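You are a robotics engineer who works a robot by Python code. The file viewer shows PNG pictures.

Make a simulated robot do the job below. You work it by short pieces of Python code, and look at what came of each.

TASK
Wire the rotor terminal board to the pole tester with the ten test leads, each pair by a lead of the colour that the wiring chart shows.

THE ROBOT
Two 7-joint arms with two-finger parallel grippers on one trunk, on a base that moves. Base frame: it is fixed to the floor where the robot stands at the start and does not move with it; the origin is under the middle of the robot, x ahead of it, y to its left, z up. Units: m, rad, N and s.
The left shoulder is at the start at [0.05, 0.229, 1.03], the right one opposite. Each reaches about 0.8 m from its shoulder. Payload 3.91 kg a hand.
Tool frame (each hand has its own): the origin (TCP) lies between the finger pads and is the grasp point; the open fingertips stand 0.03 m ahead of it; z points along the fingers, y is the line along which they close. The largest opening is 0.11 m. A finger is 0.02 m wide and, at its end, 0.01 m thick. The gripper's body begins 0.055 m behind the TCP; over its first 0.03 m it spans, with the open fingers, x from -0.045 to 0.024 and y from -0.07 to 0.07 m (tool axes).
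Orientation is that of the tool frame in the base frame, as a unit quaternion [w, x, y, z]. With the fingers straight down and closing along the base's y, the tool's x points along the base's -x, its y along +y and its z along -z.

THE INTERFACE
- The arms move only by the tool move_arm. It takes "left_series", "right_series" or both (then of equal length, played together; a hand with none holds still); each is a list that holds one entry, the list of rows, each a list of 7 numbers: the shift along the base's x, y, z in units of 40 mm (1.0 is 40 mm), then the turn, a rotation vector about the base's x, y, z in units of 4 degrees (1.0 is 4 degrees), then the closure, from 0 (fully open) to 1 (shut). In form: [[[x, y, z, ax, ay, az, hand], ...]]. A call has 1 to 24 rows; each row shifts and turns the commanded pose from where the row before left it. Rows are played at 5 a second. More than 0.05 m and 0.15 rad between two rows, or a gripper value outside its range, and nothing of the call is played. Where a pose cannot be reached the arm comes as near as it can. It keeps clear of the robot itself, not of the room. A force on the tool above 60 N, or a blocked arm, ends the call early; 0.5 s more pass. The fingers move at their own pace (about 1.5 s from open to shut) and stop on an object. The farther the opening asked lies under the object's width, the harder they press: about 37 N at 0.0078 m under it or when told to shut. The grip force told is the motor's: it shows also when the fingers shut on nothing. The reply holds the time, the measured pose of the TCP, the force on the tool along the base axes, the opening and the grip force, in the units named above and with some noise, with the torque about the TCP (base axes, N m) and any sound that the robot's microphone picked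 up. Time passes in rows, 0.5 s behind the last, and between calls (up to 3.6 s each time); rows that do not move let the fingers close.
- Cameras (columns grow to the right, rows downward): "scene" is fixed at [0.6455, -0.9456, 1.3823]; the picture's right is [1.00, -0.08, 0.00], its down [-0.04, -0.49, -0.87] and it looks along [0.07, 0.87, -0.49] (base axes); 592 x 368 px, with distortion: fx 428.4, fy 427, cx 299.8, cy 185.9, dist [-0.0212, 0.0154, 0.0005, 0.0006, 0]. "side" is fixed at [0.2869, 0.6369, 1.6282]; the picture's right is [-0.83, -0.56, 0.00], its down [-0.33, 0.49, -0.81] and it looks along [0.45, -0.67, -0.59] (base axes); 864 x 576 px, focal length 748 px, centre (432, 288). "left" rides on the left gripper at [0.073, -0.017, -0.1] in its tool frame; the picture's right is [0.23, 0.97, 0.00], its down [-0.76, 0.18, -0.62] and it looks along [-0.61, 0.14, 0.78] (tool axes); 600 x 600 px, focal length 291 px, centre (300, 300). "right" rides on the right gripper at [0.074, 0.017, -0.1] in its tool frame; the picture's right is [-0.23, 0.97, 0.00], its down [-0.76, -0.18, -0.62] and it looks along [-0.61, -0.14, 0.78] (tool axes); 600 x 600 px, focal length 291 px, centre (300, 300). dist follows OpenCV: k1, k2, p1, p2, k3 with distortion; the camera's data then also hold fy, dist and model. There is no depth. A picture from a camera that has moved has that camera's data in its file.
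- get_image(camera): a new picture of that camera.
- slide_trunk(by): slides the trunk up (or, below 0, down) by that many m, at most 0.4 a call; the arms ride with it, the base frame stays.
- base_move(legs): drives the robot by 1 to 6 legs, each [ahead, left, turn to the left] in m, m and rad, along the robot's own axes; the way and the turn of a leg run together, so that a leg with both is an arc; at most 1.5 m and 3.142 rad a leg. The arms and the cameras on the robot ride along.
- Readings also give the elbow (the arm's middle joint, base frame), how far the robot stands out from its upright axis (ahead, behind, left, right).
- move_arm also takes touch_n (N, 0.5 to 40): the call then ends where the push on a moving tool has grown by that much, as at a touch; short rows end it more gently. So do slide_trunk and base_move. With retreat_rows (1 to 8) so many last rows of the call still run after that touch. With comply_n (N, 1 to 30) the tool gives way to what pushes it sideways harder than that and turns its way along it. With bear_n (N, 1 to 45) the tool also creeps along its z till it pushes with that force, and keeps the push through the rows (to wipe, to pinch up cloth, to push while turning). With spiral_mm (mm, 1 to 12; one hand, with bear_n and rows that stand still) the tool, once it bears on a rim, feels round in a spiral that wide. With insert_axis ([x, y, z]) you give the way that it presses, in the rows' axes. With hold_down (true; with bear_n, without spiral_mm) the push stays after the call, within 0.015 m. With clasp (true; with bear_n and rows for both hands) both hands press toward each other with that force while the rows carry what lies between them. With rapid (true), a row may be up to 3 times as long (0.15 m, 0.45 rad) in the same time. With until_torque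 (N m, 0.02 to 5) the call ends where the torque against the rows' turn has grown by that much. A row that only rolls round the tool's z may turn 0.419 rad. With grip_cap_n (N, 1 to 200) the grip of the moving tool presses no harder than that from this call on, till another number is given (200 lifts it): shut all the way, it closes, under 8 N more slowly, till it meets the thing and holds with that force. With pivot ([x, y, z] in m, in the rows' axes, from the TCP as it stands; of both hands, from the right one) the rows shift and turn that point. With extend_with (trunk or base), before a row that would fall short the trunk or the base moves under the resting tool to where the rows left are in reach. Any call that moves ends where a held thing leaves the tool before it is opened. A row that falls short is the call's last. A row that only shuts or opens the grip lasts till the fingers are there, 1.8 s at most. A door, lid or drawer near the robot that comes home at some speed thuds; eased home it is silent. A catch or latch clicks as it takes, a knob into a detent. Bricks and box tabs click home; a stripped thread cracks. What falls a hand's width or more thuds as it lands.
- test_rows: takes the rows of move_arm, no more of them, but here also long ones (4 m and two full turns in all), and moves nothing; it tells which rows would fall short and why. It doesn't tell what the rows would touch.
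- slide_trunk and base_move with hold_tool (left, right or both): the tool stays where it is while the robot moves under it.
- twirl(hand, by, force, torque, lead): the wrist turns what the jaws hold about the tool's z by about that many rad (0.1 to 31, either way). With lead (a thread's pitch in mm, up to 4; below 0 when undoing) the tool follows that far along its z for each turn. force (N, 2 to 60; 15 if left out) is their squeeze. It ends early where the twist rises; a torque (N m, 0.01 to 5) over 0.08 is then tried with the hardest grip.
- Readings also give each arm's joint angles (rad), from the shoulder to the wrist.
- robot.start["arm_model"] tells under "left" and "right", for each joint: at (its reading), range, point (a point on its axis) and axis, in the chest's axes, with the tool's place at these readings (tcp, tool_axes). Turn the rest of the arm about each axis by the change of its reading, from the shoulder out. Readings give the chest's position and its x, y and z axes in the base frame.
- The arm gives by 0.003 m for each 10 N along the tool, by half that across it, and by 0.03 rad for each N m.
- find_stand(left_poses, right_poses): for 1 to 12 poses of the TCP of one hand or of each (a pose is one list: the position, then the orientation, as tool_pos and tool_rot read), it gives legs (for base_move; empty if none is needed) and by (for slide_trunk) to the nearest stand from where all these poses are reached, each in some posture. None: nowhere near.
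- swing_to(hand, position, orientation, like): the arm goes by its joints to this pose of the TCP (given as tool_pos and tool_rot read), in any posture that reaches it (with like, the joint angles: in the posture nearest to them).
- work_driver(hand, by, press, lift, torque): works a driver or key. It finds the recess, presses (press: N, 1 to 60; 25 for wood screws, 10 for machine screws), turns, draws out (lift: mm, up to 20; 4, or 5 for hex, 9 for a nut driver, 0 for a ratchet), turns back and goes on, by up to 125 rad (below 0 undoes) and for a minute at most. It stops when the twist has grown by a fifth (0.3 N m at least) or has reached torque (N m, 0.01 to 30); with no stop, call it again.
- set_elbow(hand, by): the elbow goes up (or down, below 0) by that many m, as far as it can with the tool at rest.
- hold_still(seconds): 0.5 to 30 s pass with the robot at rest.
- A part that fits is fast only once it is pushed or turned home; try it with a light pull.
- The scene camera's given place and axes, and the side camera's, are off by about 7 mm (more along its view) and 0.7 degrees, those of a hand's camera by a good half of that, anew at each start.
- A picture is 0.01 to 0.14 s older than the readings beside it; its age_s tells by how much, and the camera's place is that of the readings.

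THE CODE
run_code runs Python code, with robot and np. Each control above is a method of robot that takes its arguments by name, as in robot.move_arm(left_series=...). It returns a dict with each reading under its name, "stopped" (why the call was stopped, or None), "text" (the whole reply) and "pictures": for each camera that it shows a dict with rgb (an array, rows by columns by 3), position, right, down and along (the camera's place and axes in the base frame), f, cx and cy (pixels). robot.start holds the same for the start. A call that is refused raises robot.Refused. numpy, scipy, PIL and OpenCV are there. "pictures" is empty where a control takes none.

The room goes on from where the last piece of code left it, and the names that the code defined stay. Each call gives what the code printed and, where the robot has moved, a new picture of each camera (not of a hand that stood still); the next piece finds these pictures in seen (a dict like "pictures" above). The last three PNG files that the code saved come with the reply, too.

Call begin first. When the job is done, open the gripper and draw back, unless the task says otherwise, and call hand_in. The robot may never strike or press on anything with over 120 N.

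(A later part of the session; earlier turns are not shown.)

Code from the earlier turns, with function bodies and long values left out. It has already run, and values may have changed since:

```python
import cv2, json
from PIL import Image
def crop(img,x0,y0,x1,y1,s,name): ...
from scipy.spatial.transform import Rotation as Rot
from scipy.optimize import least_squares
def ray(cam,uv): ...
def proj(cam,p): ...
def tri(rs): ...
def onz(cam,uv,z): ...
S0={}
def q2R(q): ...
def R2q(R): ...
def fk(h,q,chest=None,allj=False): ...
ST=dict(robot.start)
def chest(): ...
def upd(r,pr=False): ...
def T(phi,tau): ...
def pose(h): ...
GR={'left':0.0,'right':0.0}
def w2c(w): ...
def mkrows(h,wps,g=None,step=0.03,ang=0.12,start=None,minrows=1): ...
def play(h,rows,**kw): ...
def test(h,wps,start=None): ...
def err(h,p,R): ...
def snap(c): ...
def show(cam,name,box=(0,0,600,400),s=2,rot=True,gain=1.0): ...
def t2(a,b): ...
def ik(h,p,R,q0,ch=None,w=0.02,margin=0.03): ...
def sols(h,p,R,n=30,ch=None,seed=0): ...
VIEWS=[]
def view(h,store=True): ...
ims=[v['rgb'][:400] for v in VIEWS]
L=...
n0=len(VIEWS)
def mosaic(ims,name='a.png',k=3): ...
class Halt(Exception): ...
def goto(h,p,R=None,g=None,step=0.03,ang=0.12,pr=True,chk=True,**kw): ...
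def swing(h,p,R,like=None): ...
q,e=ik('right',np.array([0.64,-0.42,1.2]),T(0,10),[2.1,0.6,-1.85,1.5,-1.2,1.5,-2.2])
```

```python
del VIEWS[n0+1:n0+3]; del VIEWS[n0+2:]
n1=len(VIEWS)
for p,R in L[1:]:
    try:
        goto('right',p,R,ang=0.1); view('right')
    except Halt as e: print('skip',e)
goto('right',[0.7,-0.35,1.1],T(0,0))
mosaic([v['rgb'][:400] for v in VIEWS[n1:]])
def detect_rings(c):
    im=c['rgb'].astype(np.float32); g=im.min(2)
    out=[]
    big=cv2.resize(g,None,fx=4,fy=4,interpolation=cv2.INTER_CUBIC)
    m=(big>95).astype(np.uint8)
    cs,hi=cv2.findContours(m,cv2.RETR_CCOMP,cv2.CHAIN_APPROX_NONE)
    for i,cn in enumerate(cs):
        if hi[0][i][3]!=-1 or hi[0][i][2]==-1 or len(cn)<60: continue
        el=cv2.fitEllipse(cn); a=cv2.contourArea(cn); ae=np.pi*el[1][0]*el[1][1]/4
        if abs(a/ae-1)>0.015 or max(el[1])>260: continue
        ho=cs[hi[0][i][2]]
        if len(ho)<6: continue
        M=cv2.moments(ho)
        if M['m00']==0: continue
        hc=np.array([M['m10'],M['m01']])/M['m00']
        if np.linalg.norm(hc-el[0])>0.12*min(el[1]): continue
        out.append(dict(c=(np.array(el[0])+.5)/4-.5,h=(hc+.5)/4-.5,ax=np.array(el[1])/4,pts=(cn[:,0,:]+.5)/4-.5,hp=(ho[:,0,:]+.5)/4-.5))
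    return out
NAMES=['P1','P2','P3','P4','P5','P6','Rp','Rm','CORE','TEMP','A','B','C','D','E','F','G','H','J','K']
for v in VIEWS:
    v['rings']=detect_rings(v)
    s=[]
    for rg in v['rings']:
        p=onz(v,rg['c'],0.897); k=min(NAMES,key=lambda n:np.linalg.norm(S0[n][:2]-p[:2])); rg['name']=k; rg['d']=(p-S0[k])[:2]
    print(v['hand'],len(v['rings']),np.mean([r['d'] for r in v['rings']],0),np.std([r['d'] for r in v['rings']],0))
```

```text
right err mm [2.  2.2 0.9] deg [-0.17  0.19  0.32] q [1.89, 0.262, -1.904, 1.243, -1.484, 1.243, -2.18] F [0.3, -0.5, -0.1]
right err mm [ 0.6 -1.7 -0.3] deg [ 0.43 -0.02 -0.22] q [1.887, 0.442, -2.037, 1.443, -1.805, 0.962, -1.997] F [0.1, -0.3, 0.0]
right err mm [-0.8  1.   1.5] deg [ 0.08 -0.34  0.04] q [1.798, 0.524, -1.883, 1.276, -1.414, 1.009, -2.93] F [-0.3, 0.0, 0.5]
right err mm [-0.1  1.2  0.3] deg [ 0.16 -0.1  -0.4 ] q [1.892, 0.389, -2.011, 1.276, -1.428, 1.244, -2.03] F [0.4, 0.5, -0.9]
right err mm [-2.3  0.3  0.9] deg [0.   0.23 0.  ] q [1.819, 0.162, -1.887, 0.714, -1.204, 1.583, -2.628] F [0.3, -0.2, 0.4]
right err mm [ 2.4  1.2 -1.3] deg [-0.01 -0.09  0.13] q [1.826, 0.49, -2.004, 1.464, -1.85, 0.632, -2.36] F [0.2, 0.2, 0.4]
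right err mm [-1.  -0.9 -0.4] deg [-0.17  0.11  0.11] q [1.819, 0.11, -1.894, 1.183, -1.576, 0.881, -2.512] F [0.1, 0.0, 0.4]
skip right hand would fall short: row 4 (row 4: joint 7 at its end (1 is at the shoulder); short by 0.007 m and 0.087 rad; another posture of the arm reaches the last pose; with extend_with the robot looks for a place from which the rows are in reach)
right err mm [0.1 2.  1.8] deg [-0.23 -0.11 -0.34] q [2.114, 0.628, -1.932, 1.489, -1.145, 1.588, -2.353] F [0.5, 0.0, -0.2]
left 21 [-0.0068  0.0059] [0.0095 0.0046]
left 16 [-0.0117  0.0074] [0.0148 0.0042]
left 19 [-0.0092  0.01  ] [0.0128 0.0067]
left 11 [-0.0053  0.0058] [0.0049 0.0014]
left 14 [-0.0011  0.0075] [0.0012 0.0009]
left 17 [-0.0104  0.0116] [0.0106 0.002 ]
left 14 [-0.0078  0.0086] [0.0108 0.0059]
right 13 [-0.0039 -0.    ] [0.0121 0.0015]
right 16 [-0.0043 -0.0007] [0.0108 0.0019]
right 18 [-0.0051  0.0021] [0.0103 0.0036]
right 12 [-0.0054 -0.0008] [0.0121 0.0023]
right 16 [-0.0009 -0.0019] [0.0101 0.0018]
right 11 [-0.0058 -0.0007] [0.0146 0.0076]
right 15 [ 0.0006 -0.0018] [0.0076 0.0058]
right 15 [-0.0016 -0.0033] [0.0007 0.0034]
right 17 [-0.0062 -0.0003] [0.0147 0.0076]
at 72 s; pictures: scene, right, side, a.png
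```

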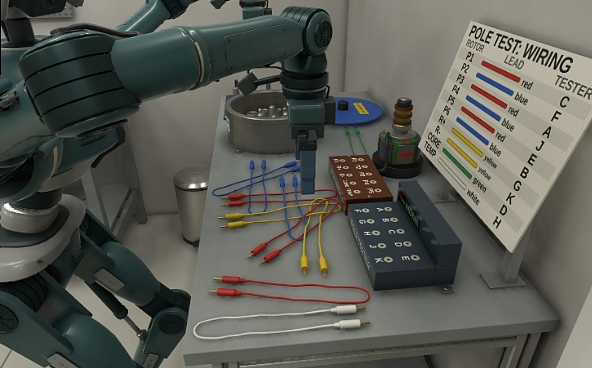

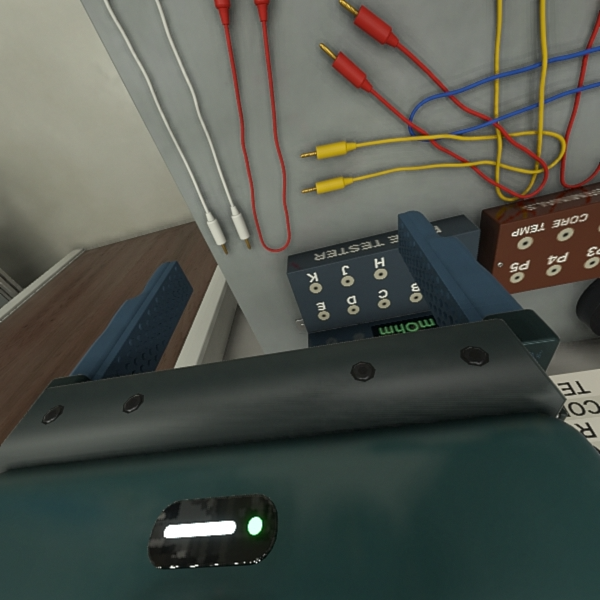

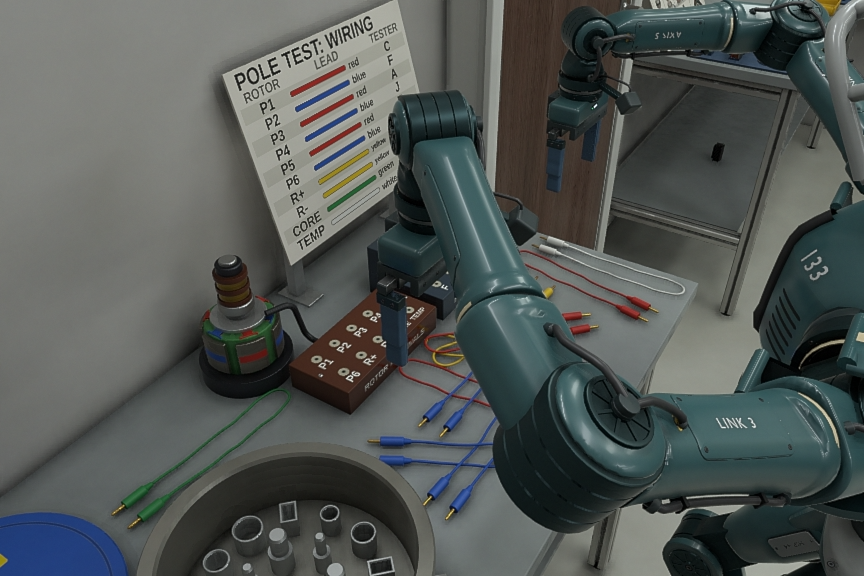

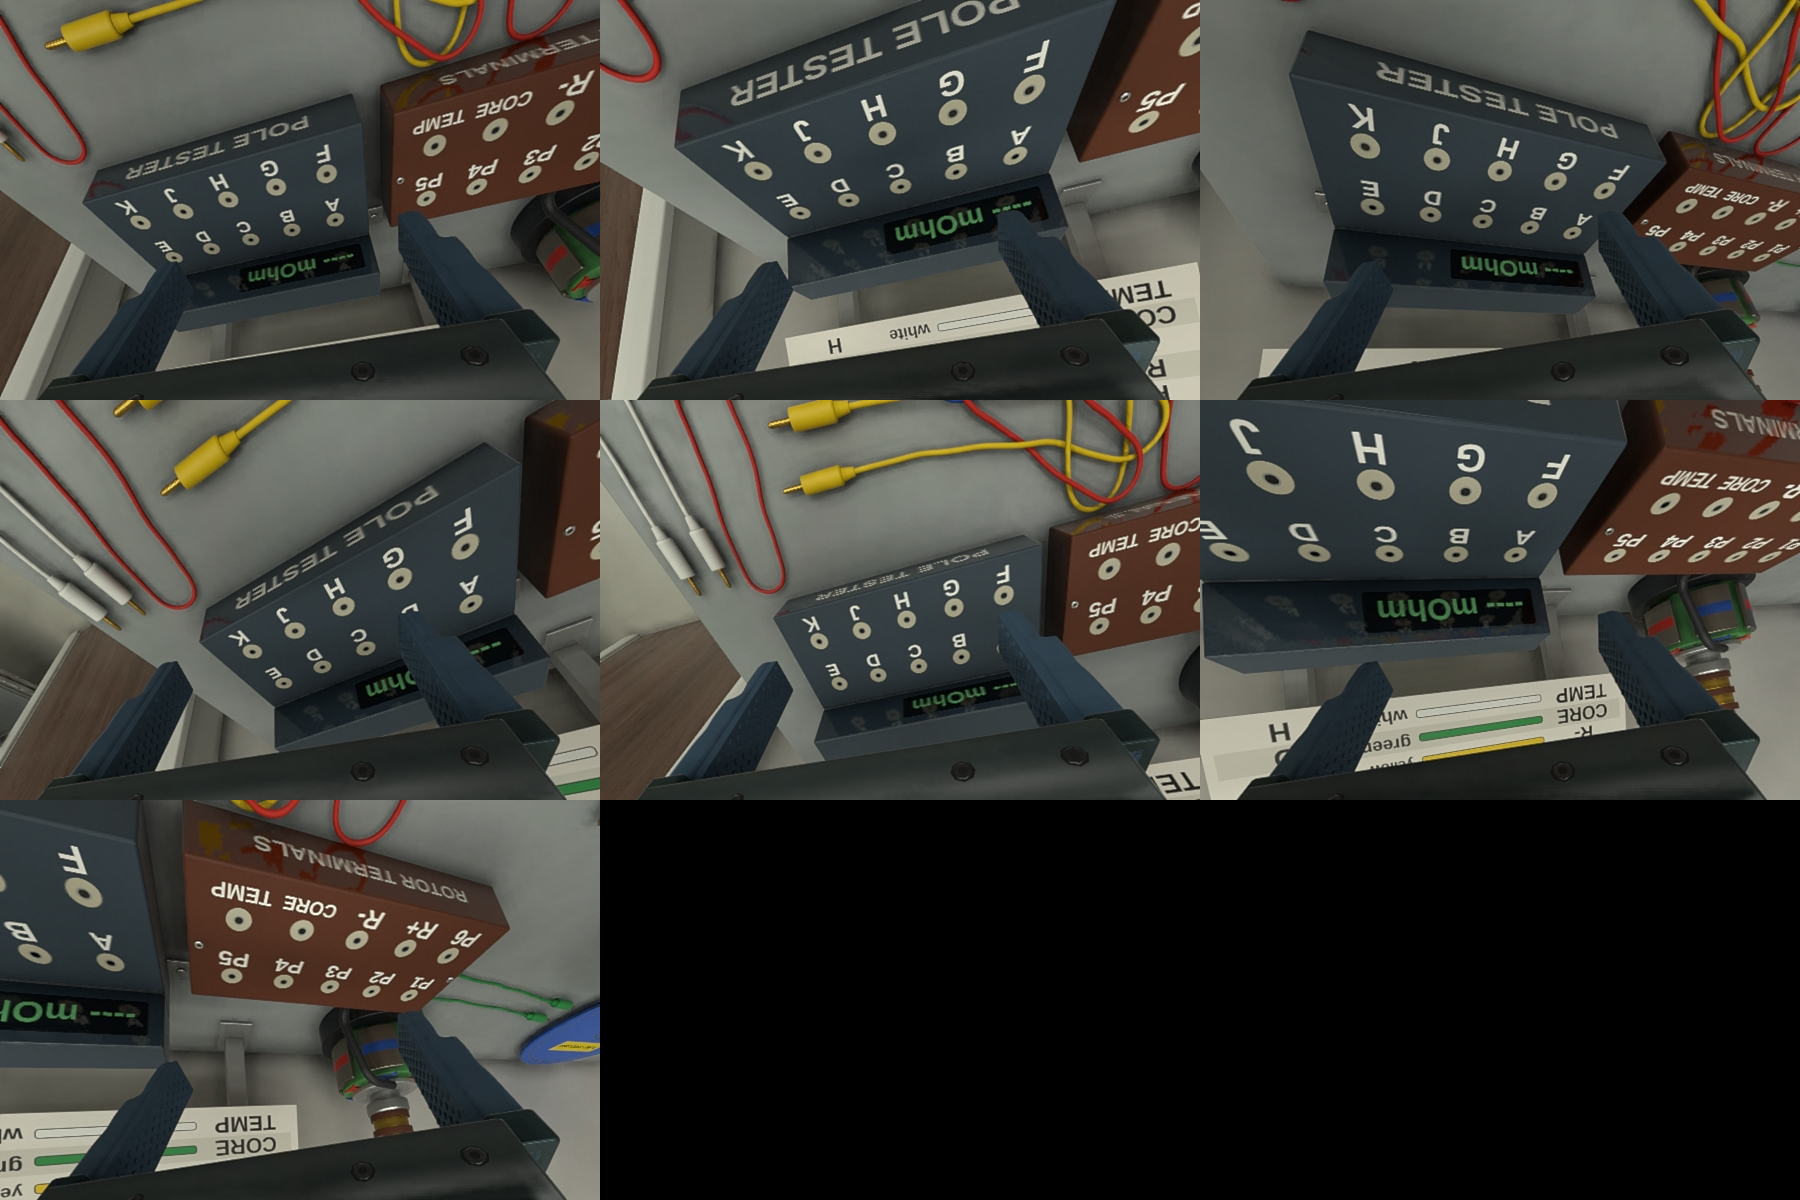

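```python
def camR(c): 
    M=np.array([c['right'],c['down'],c['along']]).T; U,_,Vt=np.linalg.svd(M); return U@Vt
def onz_many(c,uvs,z):
    uvs=np.atleast_2d(uvs); d=np.c_[(uvs[:,0]-c['cx'])/c['f'],(uvs[:,1]-c['cy'])/c['f'],np.ones(len(uvs))]@camR(c).T
    return c['position']+d*((z-c['position'][2])/d[:,2])[:,None]
def circ(xy):
    A=np.c_[2*xy,np.ones(len(xy))];s=np.linalg.lstsq(A,(xy**2).sum(1),rcond=None)[0];r=np.sqrt(s[2]+s[:2]@s[:2])
    return s[:2],r,np.std(np.linalg.norm(xy-s[:2],axis=1))
def obs_of(v,S,z,tol=0.013):
    o={}
    for rg in v['rings']:
        xy=onz_many(v,rg['pts'],z)[:,:2]; cc,r,sd=circ(xy)
        k=min(NAMES,key=lambda n:np.linalg.norm(S[n][:2]-cc))
        if np.linalg.norm(S[k][:2]-cc)<tol and 0.0065<r<0.0095 and sd<0.0003:
            o[k]=(proj(v,np.r_[cc,z]),r,circ(onz_many(v,rg['hp'],z)[:,:2])[1])
    return o
for v in VIEWS: v['obs']=obs_of(v,S0,0.897,0.016); print(v['hand'],len(v['obs']),np.mean([x[1] for x in v['obs'].values()]).round(4),np.mean([x[2] for x in v['obs'].values()]).round(4))
def grid(g):
    S={}
    for b,(names,o) in enumerate(((NAMES[:10],g[0:3]),(NAMES[10:],g[3:6]))):
        c,s=np.cos(o[2]),np.sin(o[2])
        for i,n in enumerate(names):
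            u=(0.5-(i//5))*g[7]; w=(2-(i%5))*g[8]
            S[n]=np.array([o[0]+c*u-s*w,o[1]+s*u+c*w,g[6]])
    return S
def apply(c,m,e=None):
    Rc=camR(c); p=c['position']+Rc@m[:3]; R=Rc@Rot.from_rotvec(m[3:6]).as_matrix()
    if e is not None:
        dR=Rot.from_rotvec(e[3:]).as_matrix(); p=c['tp']+dR@(p-c['tp'])+e[:3]; R=dR@R
    d=dict(c); d.update(position=p,right=R[:,0],down=R[:,1],along=R[:,2]); return d
def bundle(VS,sp=0.0005,sr=0.002):
    def res(x):
        S=grid(x[:9]); M={'left':x[9:15],'right':x[15:21]}; out=[]
        for i,v in enumerate(VS):
            e=x[21+6*i:27+6*i]; c=apply(v,M[v['hand']],e); ks=list(v['obs'])
            out.append(((np.atleast_2d(proj(c,np.array([S[k] for k in ks])))-np.array([v['obs'][k][0] for k in ks]))/0.2).ravel())
            out.append(e/np.r_[[sp]*3,[sr]*3])
        for h in M: out.append(M[h]/np.r_[[0.004]*3,[0.007]*3])
        return np.concatenate(out)
    x0=np.r_[0.865,-0.03,0.02,0.872,-0.28,0.02,0.897,0.05,0.042,np.zeros(12+6*len(VS))]
    s=least_squares(res,x0,loss='soft_l1',x_scale=0.001); return s
s=bundle(VIEWS); x=s.x
print(x[:9],'\nleft',x[9:15],'\nright',x[15:21],'rms',np.sqrt(np.mean(s.fun**2)))
for i,v in enumerate(VIEWS): print(v['hand'],(x[21+6*i:24+6*i]*1000).round(2),np.degrees(x[24+6*i:27+6*i]).round(2))
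cov=np.linalg.inv(s.jac.T@s.jac); print(np.sqrt(np.diag(cov))[:21])
```

```text
left 18 0.0077 0.0029
left 13 0.0079 0.0026
left 13 0.0081 0.0024
left 10 0.0077 0.0028
left 14 0.0081 0.0025
left 15 0.0081 0.0024
left 13 0.0077 0.0029
right 12 0.0079 0.0029
right 15 0.0079 0.0028
right 16 0.0077 0.0029
right 11 0.0078 0.0026
right 15 0.0077 0.0029
right 9 0.0077 0.0028
right 13 0.0079 0.0027
right 15 0.0077 0.0026
right 13 0.0077 0.0027
[ 0.8675 -0.0227  0.0311  0.8753 -0.2732  0.031   0.8939  0.0501  0.0421] 
left [-0.0001  0.0004  0.0046 -0.0043 -0.0019  0.0058] 
right [ 0.0073 -0.0007 -0.0004 -0.0027  0.0019 -0.0035] rms 0.43001390407146245
left [-0.3   0.01  0.49] [ 0.02 -0.04 -0.04]
left [ 0.03 -0.65 -0.75] [-0.11  0.05  0.02]
left [ 0.16 -0.04  0.22] [-0.07 -0.02 -0.05]
left [0.12 0.34 0.71] [ 0.05 -0.    0.02]
left [-0.07 -0.02 -0.88] [-0.    0.05 -0.05]
left [0.32 0.29 0.05] [0.02 0.04 0.04]
left [-0.24 -0.09 -0.19] [ 0.02 -0.07  0.02]
right [-0.4  -0.34 -0.11] [-0.04  0.08 -0.05]
right [ 0.19 -0.04  0.  ] [ 0.04 -0.03 -0.04]
right [ 0.22 -0.6  -0.62] [-0.03 -0.08 -0.05]
right [-0.7   1.38 -0.2 ] [0.06 0.01 0.02]
right [ 0.26 -1.2   0.08] [-0.02 -0.01 -0.05]
right [0.29 0.3  0.45] [-0.03 -0.11  0.06]
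right [-0.03  0.22 -0.27] [0.02 0.04 0.03]
right [0.27 0.34 0.89] [-0.04 -0.01  0.04]
right [-0.56 -0.03  0.09] [-0.03  0.06  0.06]
[0.0006 0.0006 0.0018 0.0006 0.0007 0.0018 0.0007 0.0001 0.0001 0.0006 0.0007 0.0006 0.0013 0.0018 0.0012 0.0007 0.0007 0.0006 0.0012 0.0017 0.0011]
at 72 s; pictures: none, as the robot has not moved
```

```python
MNT={'left':x[9:15].copy(),'right':x[15:21].copy()}; G=x[:9].copy(); SK=grid(G); ZS=G[6]
for k in NAMES: print(k,SK[k],end='; ')
NOM={}
for h in MNT:
    vs=[v for v in VIEWS if v['hand']==h]
    NOM[h]=(np.mean([v['tR'].T@(v['position']-v['tp']) for v in vs],0),Rot.from_matrix([v['tR'].T@camR(v) for v in vs]).mean().as_matrix())
    print(h,NOM[h])
def cal(c):
    h=c['hand']; d=apply(c,MNT[h]); 
    tR=camR(c)@NOM[h][1].T; d['tR']=tR; d['tp']=c['position']-tR@NOM[h][0]
    return d
def look(h,wait=0.5):
    if wait: upd(robot.hold_still(seconds=wait))
    c=snap(h); c['hand']=h; return cal(c)
def toolcam(h):
    p,R=NOM[h]; m=MNT[h]; p=p+R@m[:3]; R=R@Rot.from_rotvec(m[3:]).as_matrix()
    return dict(position=p,right=R[:,0],down=R[:,1],along=R[:,2],f=291.0,cx=CXY[0],cy=CXY[1])
CXY=(300.,300.)
print(VIEWS[0]['f'],VIEWS[0]['cx'])
def draw(c,box,s,polys=(),pts=(),gain=1.3,cam=None):
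    cam=cam or c
    im=c['rgb'][box[1]:box[3],box[0]:box[2]]; im=np.clip(im.astype(float)*gain,0,255).astype(np.uint8)
    im=cv2.resize(im,None,fx=s,fy=s,interpolation=cv2.INTER_CUBIC)
    f=lambda P3:(((np.atleast_2d(proj(cam,np.array(P3)))-box[:2]+.5)*s-.5)*16).astype(np.int32)
    for pl,col in polys: cv2.polylines(im,[f(pl)],False,col,1,cv2.LINE_AA,4)
    for p,col in pts: cv2.circle(im,tuple(int(t) for t in f(p)[0]),32,col,-1,cv2.LINE_AA,4)
    return im
def fingers(w):
    out=[]
    for sg in(1,-1):
        y=sg*w/2
        out.append(([[0.01,y,-0.03],[0.01,y,0.03],[-0.01,y,0.03],[-0.01,y,-0.03]],(255,255,0)))
        out.append(([[0.01,y,0.03],[0.01,y+sg*0.01,0.03],[0.01,y+sg*0.01,0.01]],(0,255,0)))
    return out
a=draw(VIEWS[1],(40,180,560,400),3,fingers(0.1098),gain=2,cam=toolcam('left')); b=draw(VIEWS[-1],(40,180,560,400),3,fingers(0.1098),gain=2,cam=toolcam('right'))
Image.fromarray(np.vstack([a,b])).save('a.png')
```

```text
P1 [0.8899 0.0623 0.8939]; P2 [0.8912 0.0202 0.8939]; P3 [ 0.8925 -0.0219  0.8939]; P4 [ 0.8938 -0.064   0.8939]; P5 [ 0.8951 -0.1061  0.8939]; P6 [0.8398 0.0608 0.8939]; Rp [0.8411 0.0187 0.8939]; Rm [ 0.8424 -0.0234  0.8939]; CORE [ 0.8437 -0.0655  0.8939]; TEMP [ 0.845  -0.1076  0.8939]; A [ 0.8977 -0.1883  0.8939]; B [ 0.899  -0.2304  0.8939]; C [ 0.9003 -0.2725  0.8939]; D [ 0.9016 -0.3146  0.8939]; E [ 0.9029 -0.3567  0.8939]; F [ 0.8476 -0.1898  0.8939]; G [ 0.8489 -0.2319  0.8939]; H [ 0.8503 -0.274   0.8939]; J [ 0.8516 -0.3161  0.8939]; K [ 0.8529 -0.3582  0.8939]; left (array([ 0.0735, -0.0176, -0.1002]), array([[ 0.2267, -0.7616, -0.6071],
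       [ 0.974 ,  0.1772,  0.1413],
       [-0.    , -0.6233,  0.782 ]]))
right (array([ 0.0729,  0.0169, -0.1002]), array([[-0.228 , -0.7618, -0.6064],
       [ 0.9737, -0.1785, -0.1418],
       [-0.0002, -0.6227,  0.7824]]))
291.0 300.0
at 72 s; pictures: a.png
```

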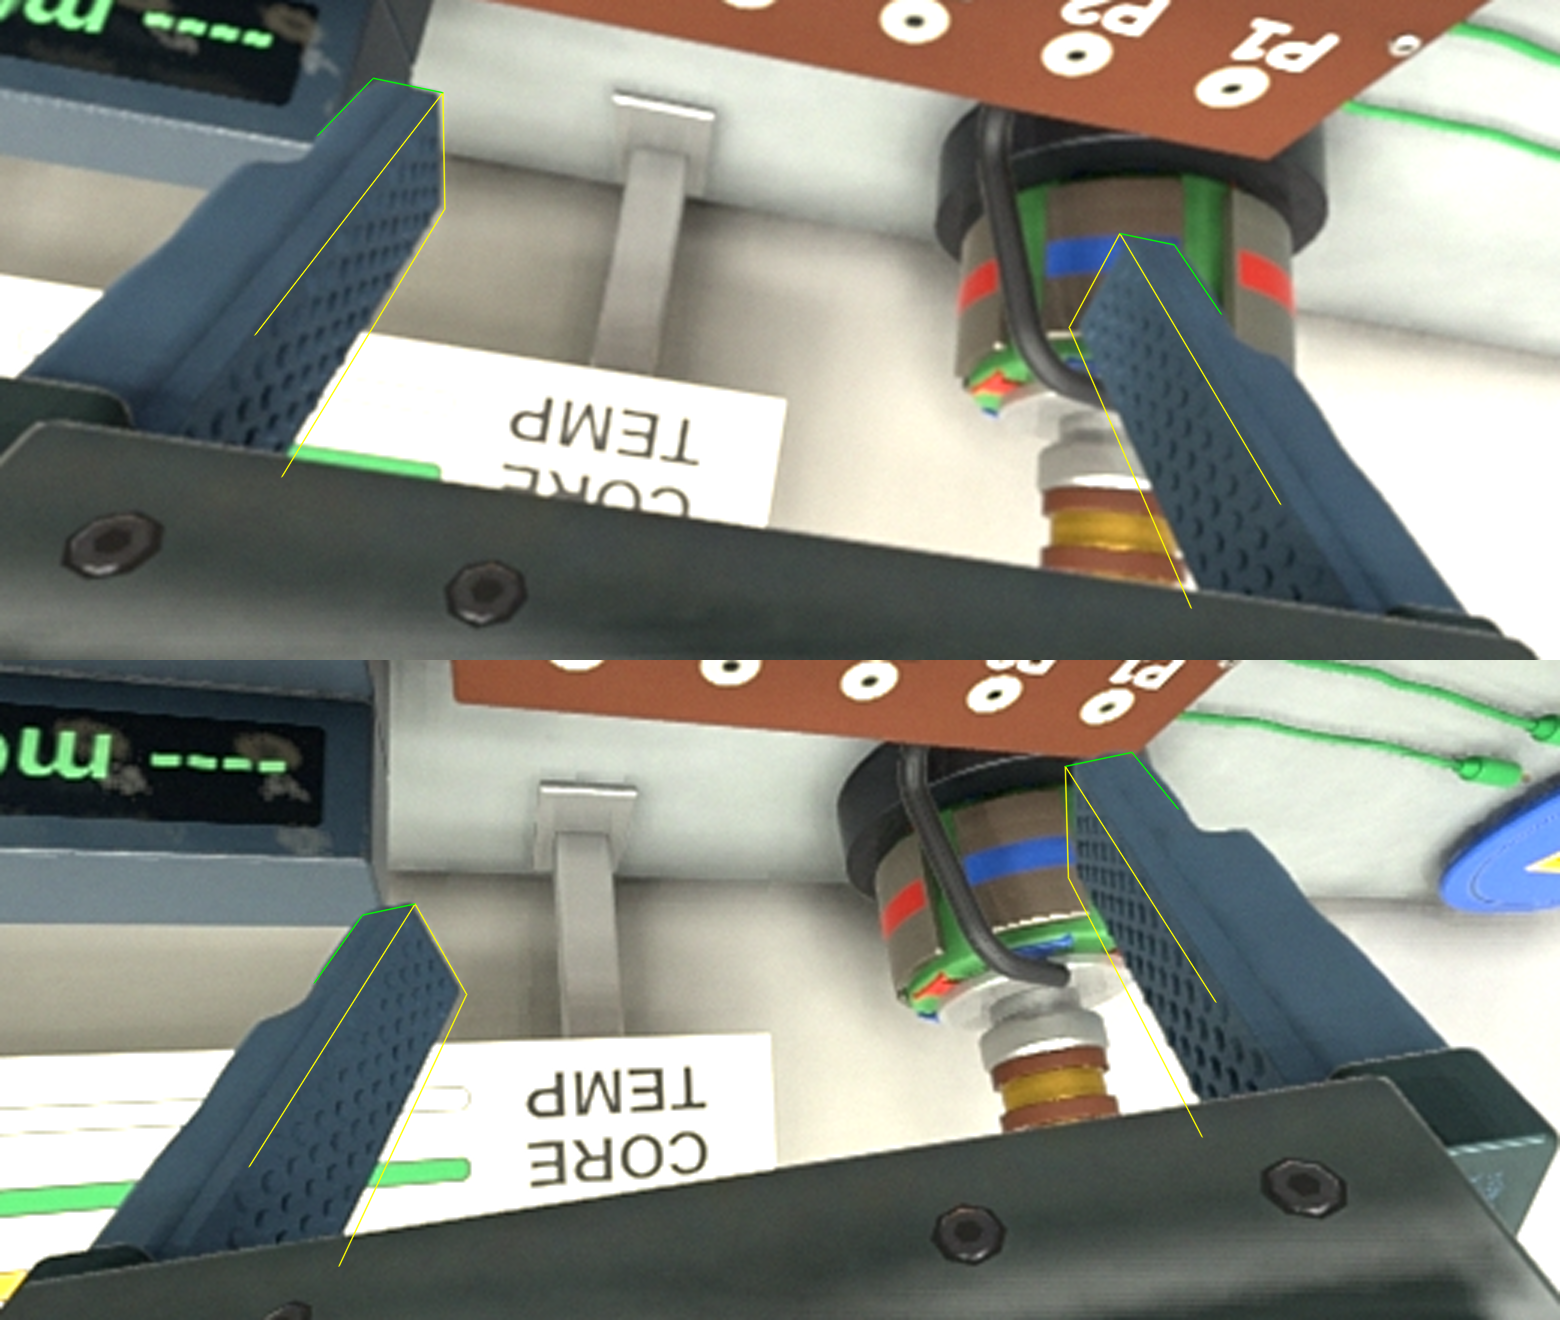

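```python
goto('right',[0.62,-0.38,1.0],T(0,-20))
goto('right',[0.60,-0.38,0.93],T(0,-45)); v1=look('right')
goto('right',[0.58,-0.42,0.92],T(0,-45)); v2=look('right')
Image.fromarray(np.vstack([draw(v,(100,100,500,380),3,gain=1.2) for v in (v1,v2)])).save('a.png')
```

```text
right err mm [ 0.9 -1.4 -2. ] deg [ 0.21  0.15 -0.15] q [1.953, 0.768, -2.021, 1.663, -1.059, 1.621, -2.353] F [-0.2, 0.2, 0.4]
right err mm [-1.5 -0.9  0. ] deg [-0.04  0.03  0.51] q [1.709, 0.616, -2.084, 1.391, -0.885, 1.796, -2.492] F [-0.3, -0.6, 0.3]
right err mm [ 0.4  2.3 -0.3] deg [ 0.17 -0.23 -0.19] q [1.712, 0.737, -2.103, 1.473, -0.944, 1.784, -2.519] F [-0.3, -0.1, 0.0]
at 76 s; pictures: scene, right, side, a.png
```

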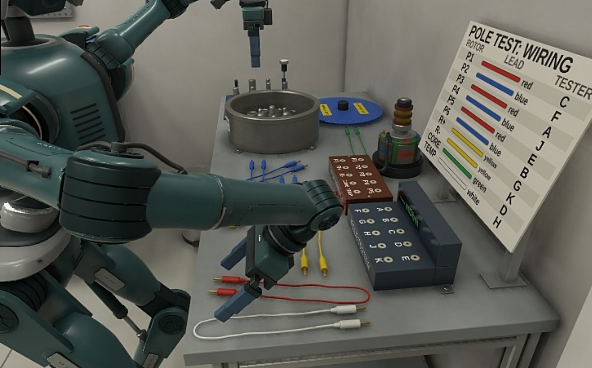

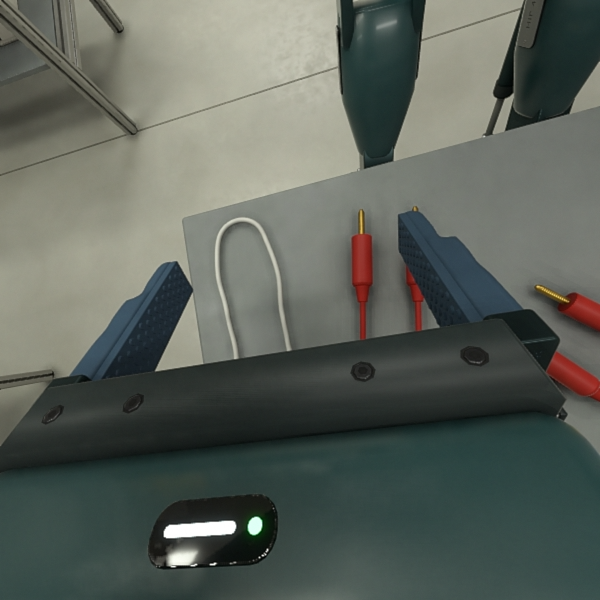

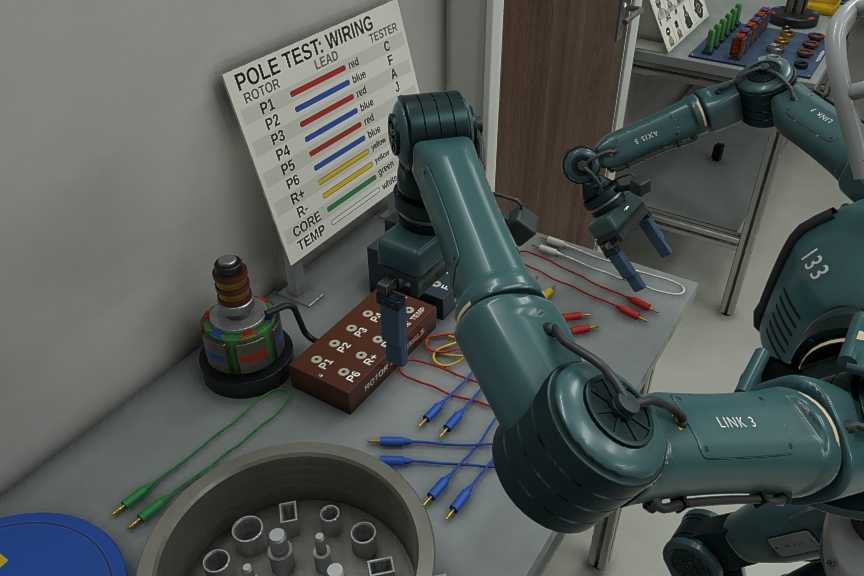

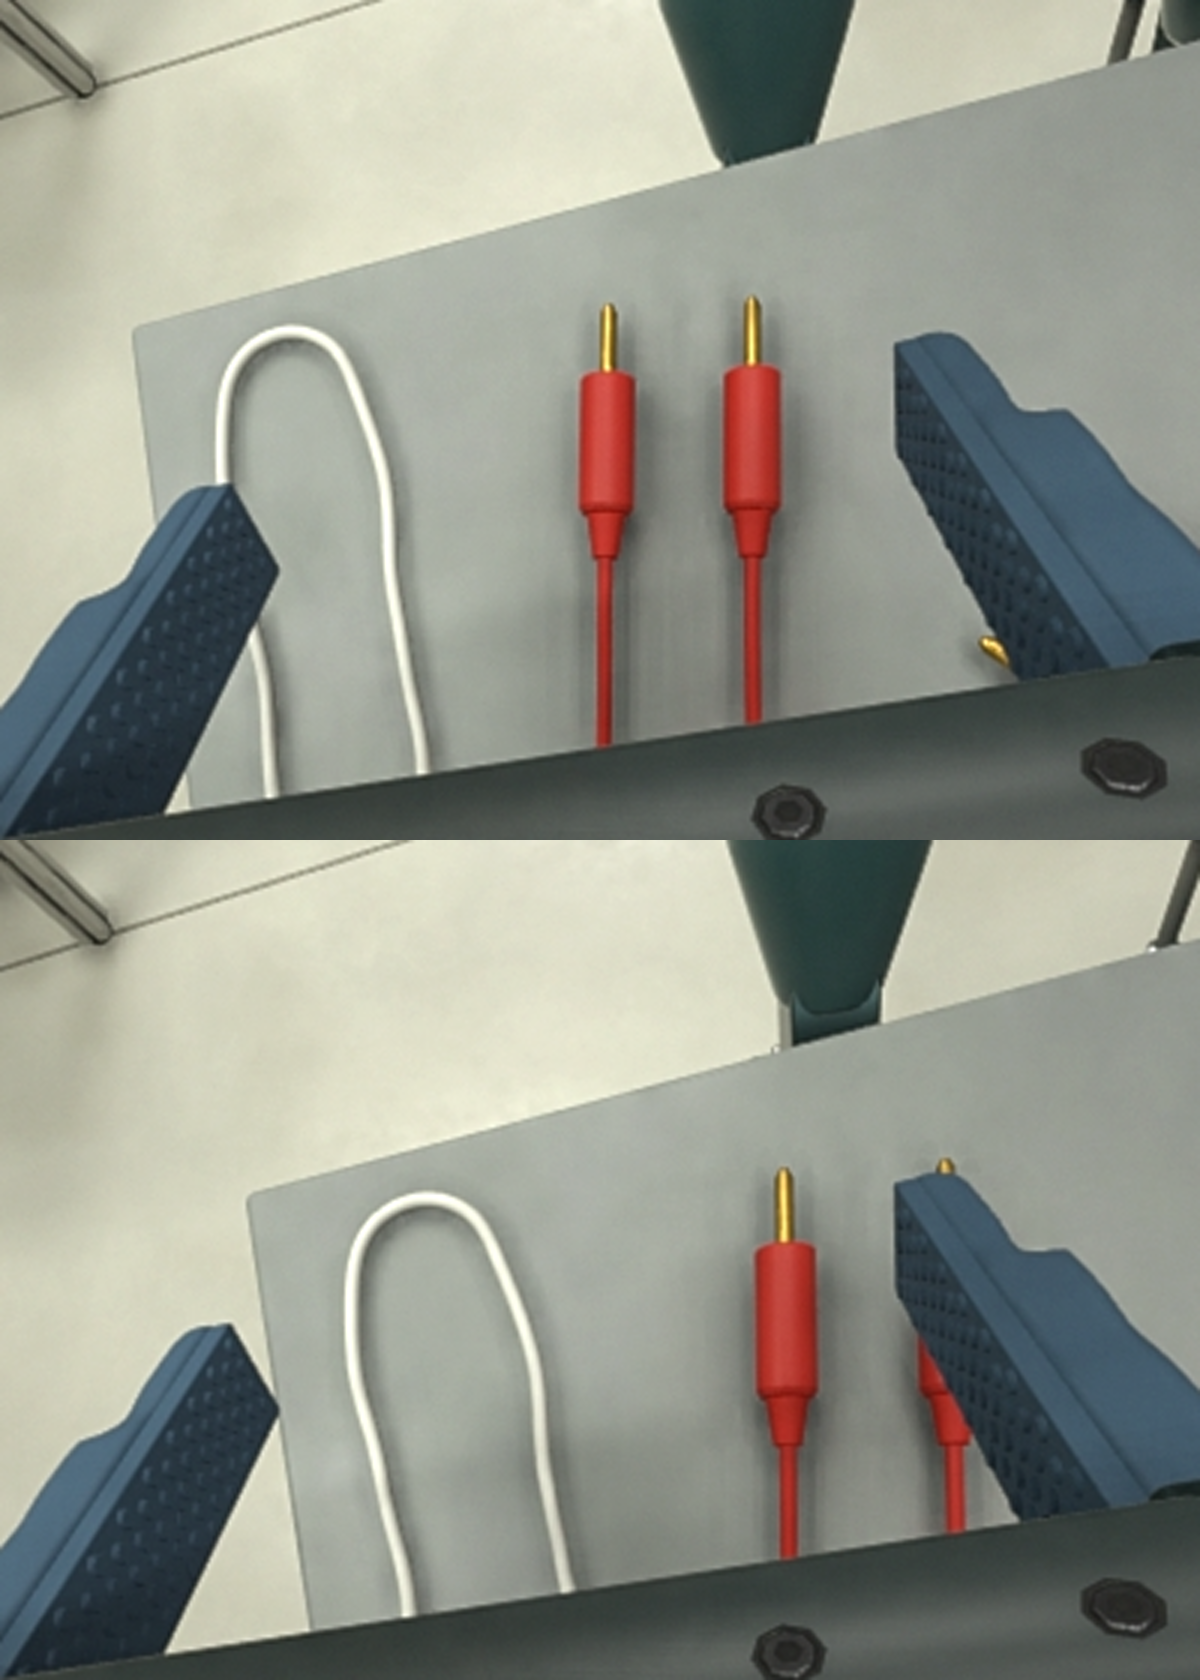

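```python
def cp(u,v,oy=0): return (100+(u+.5)/3-.5,100+(v-oy+.5)/3-.5)
print('tip',tri([ray(v1,cp(609,303)),ray(v2,cp(784,1167,840))]))
print('tip2',tri([ray(v1,cp(753,296)),ray(v2,cp(946,1158,840))]))
print('relief end',tri([ray(v1,cp(605,557)),ray(v2,cp(789,1444,840))]))
print('corner',tri([ray(v1,cp(133,328)),ray(v2,cp(247,1195,840))]))
def ortho(c,xr,yr,z,res=0.0002,gain=1.2,gridstep=0.01):
    # picture: up = +x, left = +y
    xs=np.arange(xr[1],xr[0],-res); ys=np.arange(yr[1],yr[0],-res)
    X,Y=np.meshgrid(xs,ys,indexing='ij'); Pp=np.stack([X.ravel(),Y.ravel(),np.full(X.size,z)],1)
    uv=proj(c,Pp).reshape(X.shape+(2,)).astype(np.float32)
    uv[(((Pp-c['position'])@c['along'])<0.01).reshape(X.shape)]=-100
    im=cv2.remap(c['rgb'],uv[...,0],uv[...,1],cv2.INTER_CUBIC); im=np.clip(im*gain,0,255).astype(np.uint8)
    if gridstep:
        for xx in np.arange(np.ceil(xr[0]/gridstep)*gridstep,xr[1],gridstep):
            r=int(round((xr[1]-xx)/res)); cv2.line(im,(0,r),(12,r),(255,255,255),1); cv2.putText(im,'%.2f'%xx,(14,r+4),0,0.4,(0,0,0),1,cv2.LINE_AA)
            for yy in np.arange(np.ceil(yr[0]/gridstep)*gridstep,yr[1],gridstep): cv2.circle(im,(int(round((yr[1]-yy)/res)),r),1,(0,255,255),-1)
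        for yy in np.arange(np.ceil(yr[0]/gridstep)*gridstep,yr[1],gridstep):
            k=int(round((yr[1]-yy)/res)); cv2.line(im,(k,0),(k,12),(255,255,255),1); cv2.putText(im,'%.2f'%yy,(k-18,24),0,0.4,(0,0,0),1,cv2.LINE_AA)
    return im
Image.fromarray(np.hstack([ortho(v,(0.51,0.62),(-0.44,-0.36),0.856,0.0001) for v in (v1,v2)])).save('a.png')
```

```text
tip (array([ 0.5225, -0.3708,  0.8492]), np.float64(0.0005162686304103632))
tip2 (array([ 0.528 , -0.3365,  0.8483]), np.float64(0.0004553759120033827))
relief end (array([ 0.5842, -0.3812,  0.8505]), np.float64(0.00022663724242523954))
corner (array([ 0.4971, -0.5022,  0.8433]), np.float64(0.00046578191114923155))
at 76 s; pictures: a.png
```

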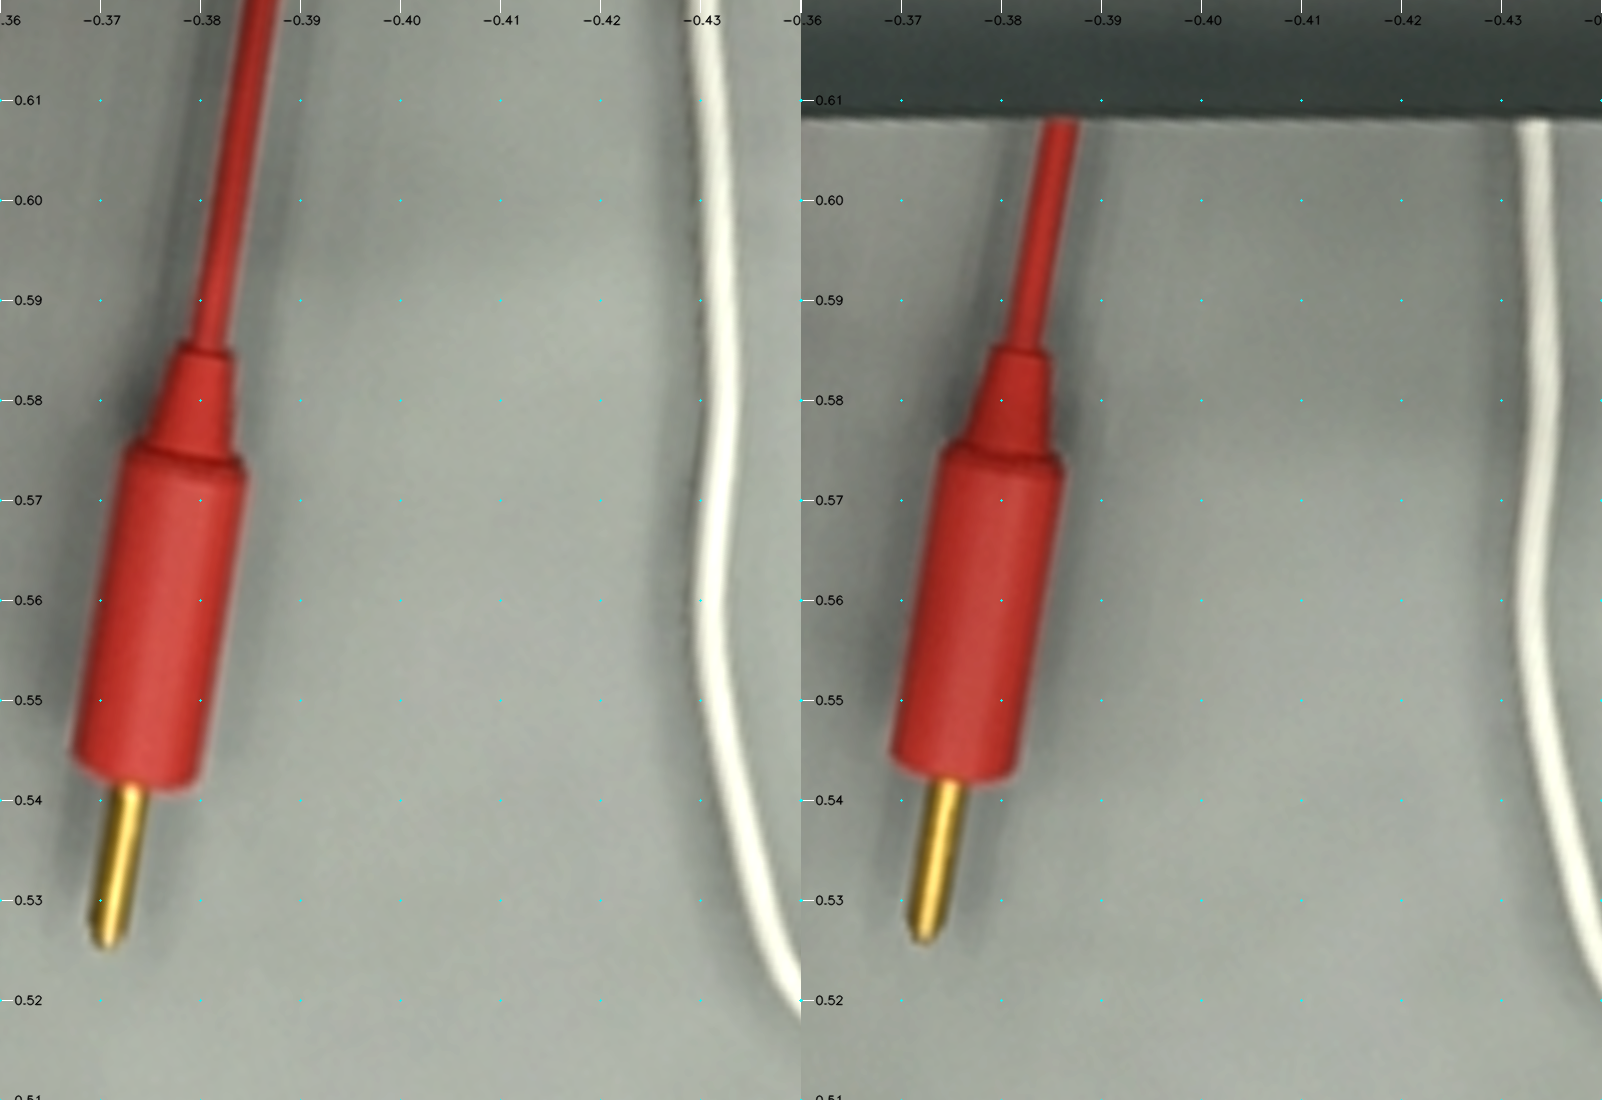

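```python
C1=np.array([-0.01,0,0.03])
def c1pos(h):
    p,R=pose(h); return p+R@C1
def settle(h,p,R,tol=0.0005,n=3,pr=False):
    for i in range(n):
        e=err(h,p,R)
        if np.abs(e[0]).max()<tol and np.abs(e[1]).max()<0.35: break
        play(h,mkrows(h,[(p,R)])+[[0]*6+[GR[h]]])
    e=err(h,p,R)
    if pr: print('settled',i,(e[0]*1000).round(1),e[1].round(2))
def line(h,d,n,g=None,**kw):
    rows=[[float(t) for t in np.array(d)/n/0.04]+[0,0,0,GR[h] if g is None else g] for i in range(n)]
    return play(h,rows,**kw)
def grip(h,w,**kw):
    return play(h,[[0]*6+[w2c(w)]],**kw)
R=T(0,-50)
goto('right',np.array([0.525,-0.235,0.90])-R@C1,R,g=w2c(0.024))
p=np.array([0.525,-0.235,0.862])-R@C1
goto('right',p,R); settle('right',p,R,pr=True)
r=line('right',[0,0,-0.02],20,touch_n=2.5); print(r['text']); print(c1pos('right'))
for i in range(3):
    r=line('right',[0,0,0.0005],1); r=upd(robot.hold_still(seconds=0.6)); print(c1pos('right'),r['right_force'])
```

```text
right err mm [ 1.8 -0.5  1.2] deg [-0.32  0.16  0.4 ] q [1.667, 0.356, -2.016, 1.492, -0.695, 1.656, -2.185] F [-0.6, 0.5, 0.1]
right err mm [ 0.  -0.8 -1.2] deg [ 0.16  0.16 -0.2 ] q [1.583, 0.346, -2.032, 1.456, -0.749, 1.607, -2.218] F [0.2, -0.2, -0.5]
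settled 2 [ 0.   0.1 -0.8] [-0.1   0.41  0.05]
STOPPED: stopped in row 14 (right hand): the force on the tool changed by as much as was asked; the commanded pose now lies on the row's line, as far along as the tool got
t: 84.3
left_tool_pos: [0.6217, 0.1494, 1.1697]
left_tool_rot: [0.004, 0.002, 1.0, -0.001]
left_force: [-0.2, -0.1, 0.5]
left_ft_torque: [0.02, 0.0, -0.02]
left_gripper_width: 0.1098
left_grip_force: 0.1
left_joint angles: [2.311, 0.972, -1.864, 1.682, -1.131, 1.845, -2.431]
left_elbow: [0.3921, 0.3215, 1.2672]
right_tool_pos: [0.5417, -0.2332, 0.8764]
right_tool_rot: [-0.426, 0.0, 0.905, -0.001]
right_force: [-0.6, -0.3, -0.1]
right_ft_torque: [0.01, 0.0, 0.0]
right_gripper_width: 0.0242
right_grip_force: 0.0
right_joint angles: [1.557, 0.332, -2.033, 1.433, -0.766, 1.606, -2.225]
right_elbow: [0.5438, -0.4648, 1.1338]
right joints allow a turn about the tool's z of: [5.585, -0.873]
trunk travel left (down, up): [-0.364, 0.139]
robot x, y, heading: [0.1979, -0.15, -0.002]
stands out: [0.547, 0.295, 0.542, 0.385]
chest position: [0.1972, -0.1498, 1.1442]
chest axes: [[1.0, -0.0016, 0.0], [0.0016, 1.0, 0.0], [0.0, 0.0, 1.0]]
stopped in row 14 (right hand): the force on the tool changed by as much as was asked; the commanded pose now lies on the row's line, as far along as the tool got
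[ 0.525  -0.2333  0.8496]
[ 0.5248 -0.2358  0.8502] [-0.3, 0.7, 0.2]
[ 0.5242 -0.2368  0.8507] [0.4, 0.4, -0.3]
[ 0.5245 -0.2367  0.8512] [-0.4, -0.8, 0.5]
at 88 s; pictures: scene, right, side
```

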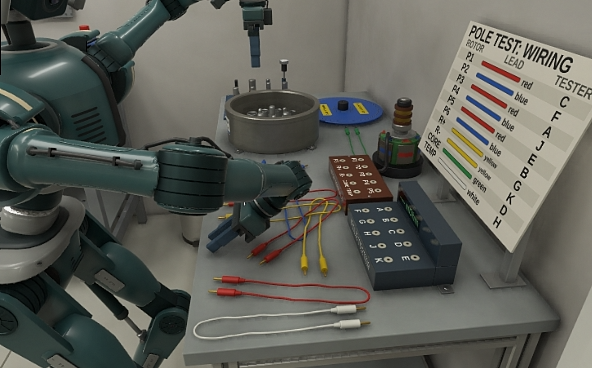

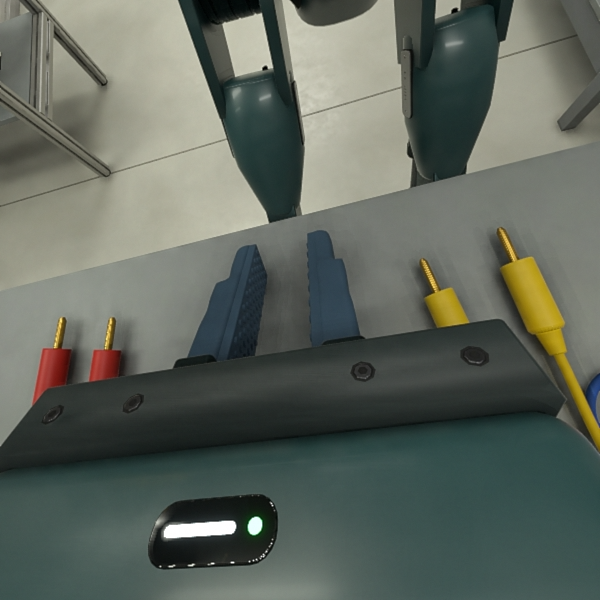

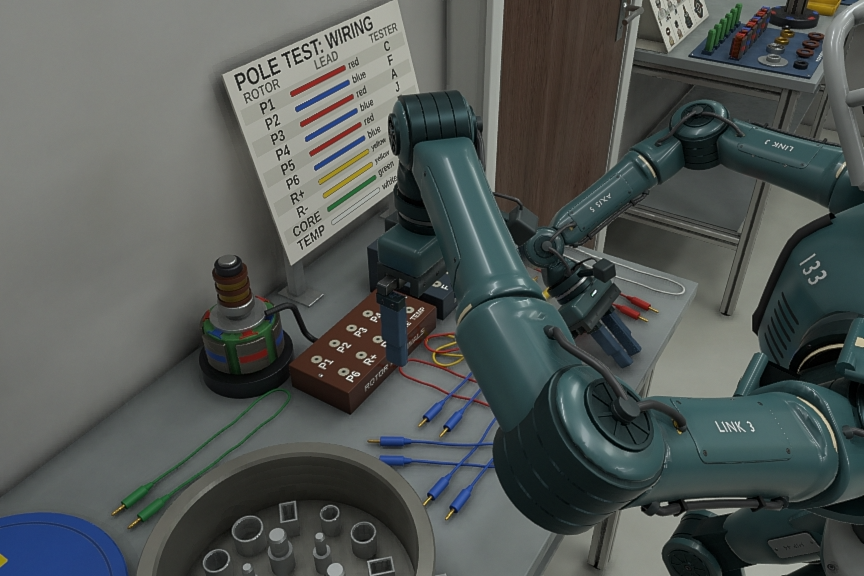

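```python
ZT=0.8495
line('right',[0,0,0.02],2)
def ytip(c):
    im=c['rgb'].astype(float); m=(im[...,0]-im[...,2]>70)&(im[...,1]-im[...,2]>60); m[330:]=0; m[:,:380]=0
    n,l,st,ce=cv2.connectedComponentsWithStats(m.astype(np.uint8))
    o=[onz(c,ce[i],0.8555)[:2] for i in range(1,n) if st[i,4]>300]
    return sorted(o,key=lambda a:a[1])[0]
cmd=np.zeros(3); p0=pose('right')[0]
for d in [(0,0,0),(0,0,0),(0,0,0.0005),(0,0,0.0005),(0,0,0),(0,0,-0.001),(0,0.001,0),(0,0.001,0),(0,-0.001,0),(0,-0.001,0),(0.001,0,0),(0.001,0,0),(-0.002,0,0),(0,0,0.005),(0,0,-0.005),(0,0,0),(0,0,0)]:
    line('right',d,1); cmd+=d; pa=pose('right')[0]; c=look('right')
    print(d,((pa-p0-cmd)*1000).round(1),((pose('right')[0]-p0-cmd)*1000).round(1),ST['chest position'],ST['right_joint angles'],ytip(c))
```

```text
(0, 0, 0) [ 0.1 -0.1  0. ] [ 0.1 -0.2 -0.2] [0.1972, -0.1498, 1.1442] [1.592, 0.349, -2.011, 1.464, -0.747, 1.63, -2.197] [ 0.5544 -0.1667]
(0, 0, 0) [ 0.1 -0.1 -0.2] [ 0.1 -0.1 -0.2] [0.1972, -0.1498, 1.1442] [1.592, 0.349, -2.011, 1.464, -0.747, 1.63, -2.197] [ 0.5543 -0.1667]
(0, 0, 0.0005) [-0.2 -0.1 -0.4] [-0.1 -0.2 -0.4] [0.1972, -0.1498, 1.1442] [1.593, 0.351, -2.009, 1.466, -0.745, 1.632, -2.197] [ 0.5532 -0.1646]
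(0, 0, 0.0005) [-0.1 -0.2 -0.9] [-0.1 -0.2 -0.9] [0.1972, -0.1498, 1.1442] [1.593, 0.351, -2.009, 1.466, -0.745, 1.632, -2.197] [ 0.5531 -0.1646]
(0, 0, 0) [-0.1 -0.2 -0.9] [-0.1 -0.2 -0.9] [0.1972, -0.1498, 1.1442] [1.593, 0.351, -2.009, 1.466, -0.745, 1.632, -2.197] [ 0.5532 -0.1646]
(0, 0, -0.001) [ 0.   0.3 -2. ] [ 0.   0.3 -2.1] [0.1972, -0.1498, 1.1442] [1.592, 0.349, -2.009, 1.464, -0.747, 1.63, -2.197] [ 0.5538 -0.1651]
(0, 0.001, 0) [-0.1  0.6 -0.6] [-0.2  0.7 -0.7] [0.1972, -0.1498, 1.1442] [1.592, 0.347, -2.009, 1.463, -0.747, 1.63, -2.196] [ 0.5544 -0.1646]
(0, 0.001, 0) [ 0.9 -0.5 -0.9] [ 0.8 -0.4 -0.9] [0.1972, -0.1498, 1.1442] [1.59, 0.344, -2.007, 1.461, -0.747, 1.63, -2.196] [ 0.5549 -0.1645]
(0, -0.001, 0) [ 1.   0.5 -2.1] [ 1.   0.5 -2. ] [0.1972, -0.1498, 1.1442] [1.59, 0.347, -2.007, 1.463, -0.747, 1.63, -2.196] [ 0.5544 -0.1651]
(0, -0.001, 0) [-0.4 -0.7 -1.9] [-0.4 -0.7 -1.8] [0.1972, -0.1498, 1.1442] [1.592, 0.351, -2.009, 1.464, -0.749, 1.63, -2.197] [ 0.5544 -0.1653]
(0.001, 0, 0) [ 0.4 -0.7 -1.9] [ 0.2 -0.5 -2. ] [0.1972, -0.1498, 1.1442] [1.59, 0.349, -2.007, 1.461, -0.749, 1.634, -2.199] [ 0.5539 -0.1639]
(0.001, 0, 0) [ 0.  -0.1 -1.1] [-0.2  0.  -1.2] [0.1972, -0.1498, 1.1442] [1.59, 0.347, -2.007, 1.456, -0.749, 1.635, -2.201] [ 0.5544 -0.1652]
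(-0.002, 0, 0) [-0.1  0.8 -1. ] [ 0.2  0.7 -0.8] [0.1972, -0.1498, 1.1442] [1.59, 0.351, -2.007, 1.466, -0.749, 1.63, -2.196] [ 0.5542 -0.1642]
(0, 0, 0.005) [ 0.5  0.2 -1.1] [ 0.6  0.1 -1. ] [0.1972, -0.1498, 1.1442] [1.597, 0.354, -2.002, 1.471, -0.745, 1.637, -2.19] [ 0.5556 -0.1658]
(0, 0, -0.005) [ 1.1 -0.3 -0.4] [ 1.1 -0.2 -0.3] [0.1972, -0.1498, 1.1442] [1.588, 0.353, -2.004, 1.466, -0.75, 1.634, -2.194] [ 0.5533 -0.1644]
(0, 0, 0) [ 1.1 -0.2 -0.2] [ 1.1 -0.2 -0.2] [0.1972, -0.1498, 1.1442] [1.59, 0.353, -2.004, 1.466, -0.75, 1.634, -2.194] [ 0.5534 -0.1644]
(0, 0, 0) [ 1.1 -0.2 -0.2] [ 1.1 -0.2 -0.2] [0.1972, -0.1498, 1.1442] [1.59, 0.353, -2.004, 1.466, -0.75, 1.634, -2.194] [ 0.5534 -0.1645]
at 104 s; pictures: scene, right, side
```

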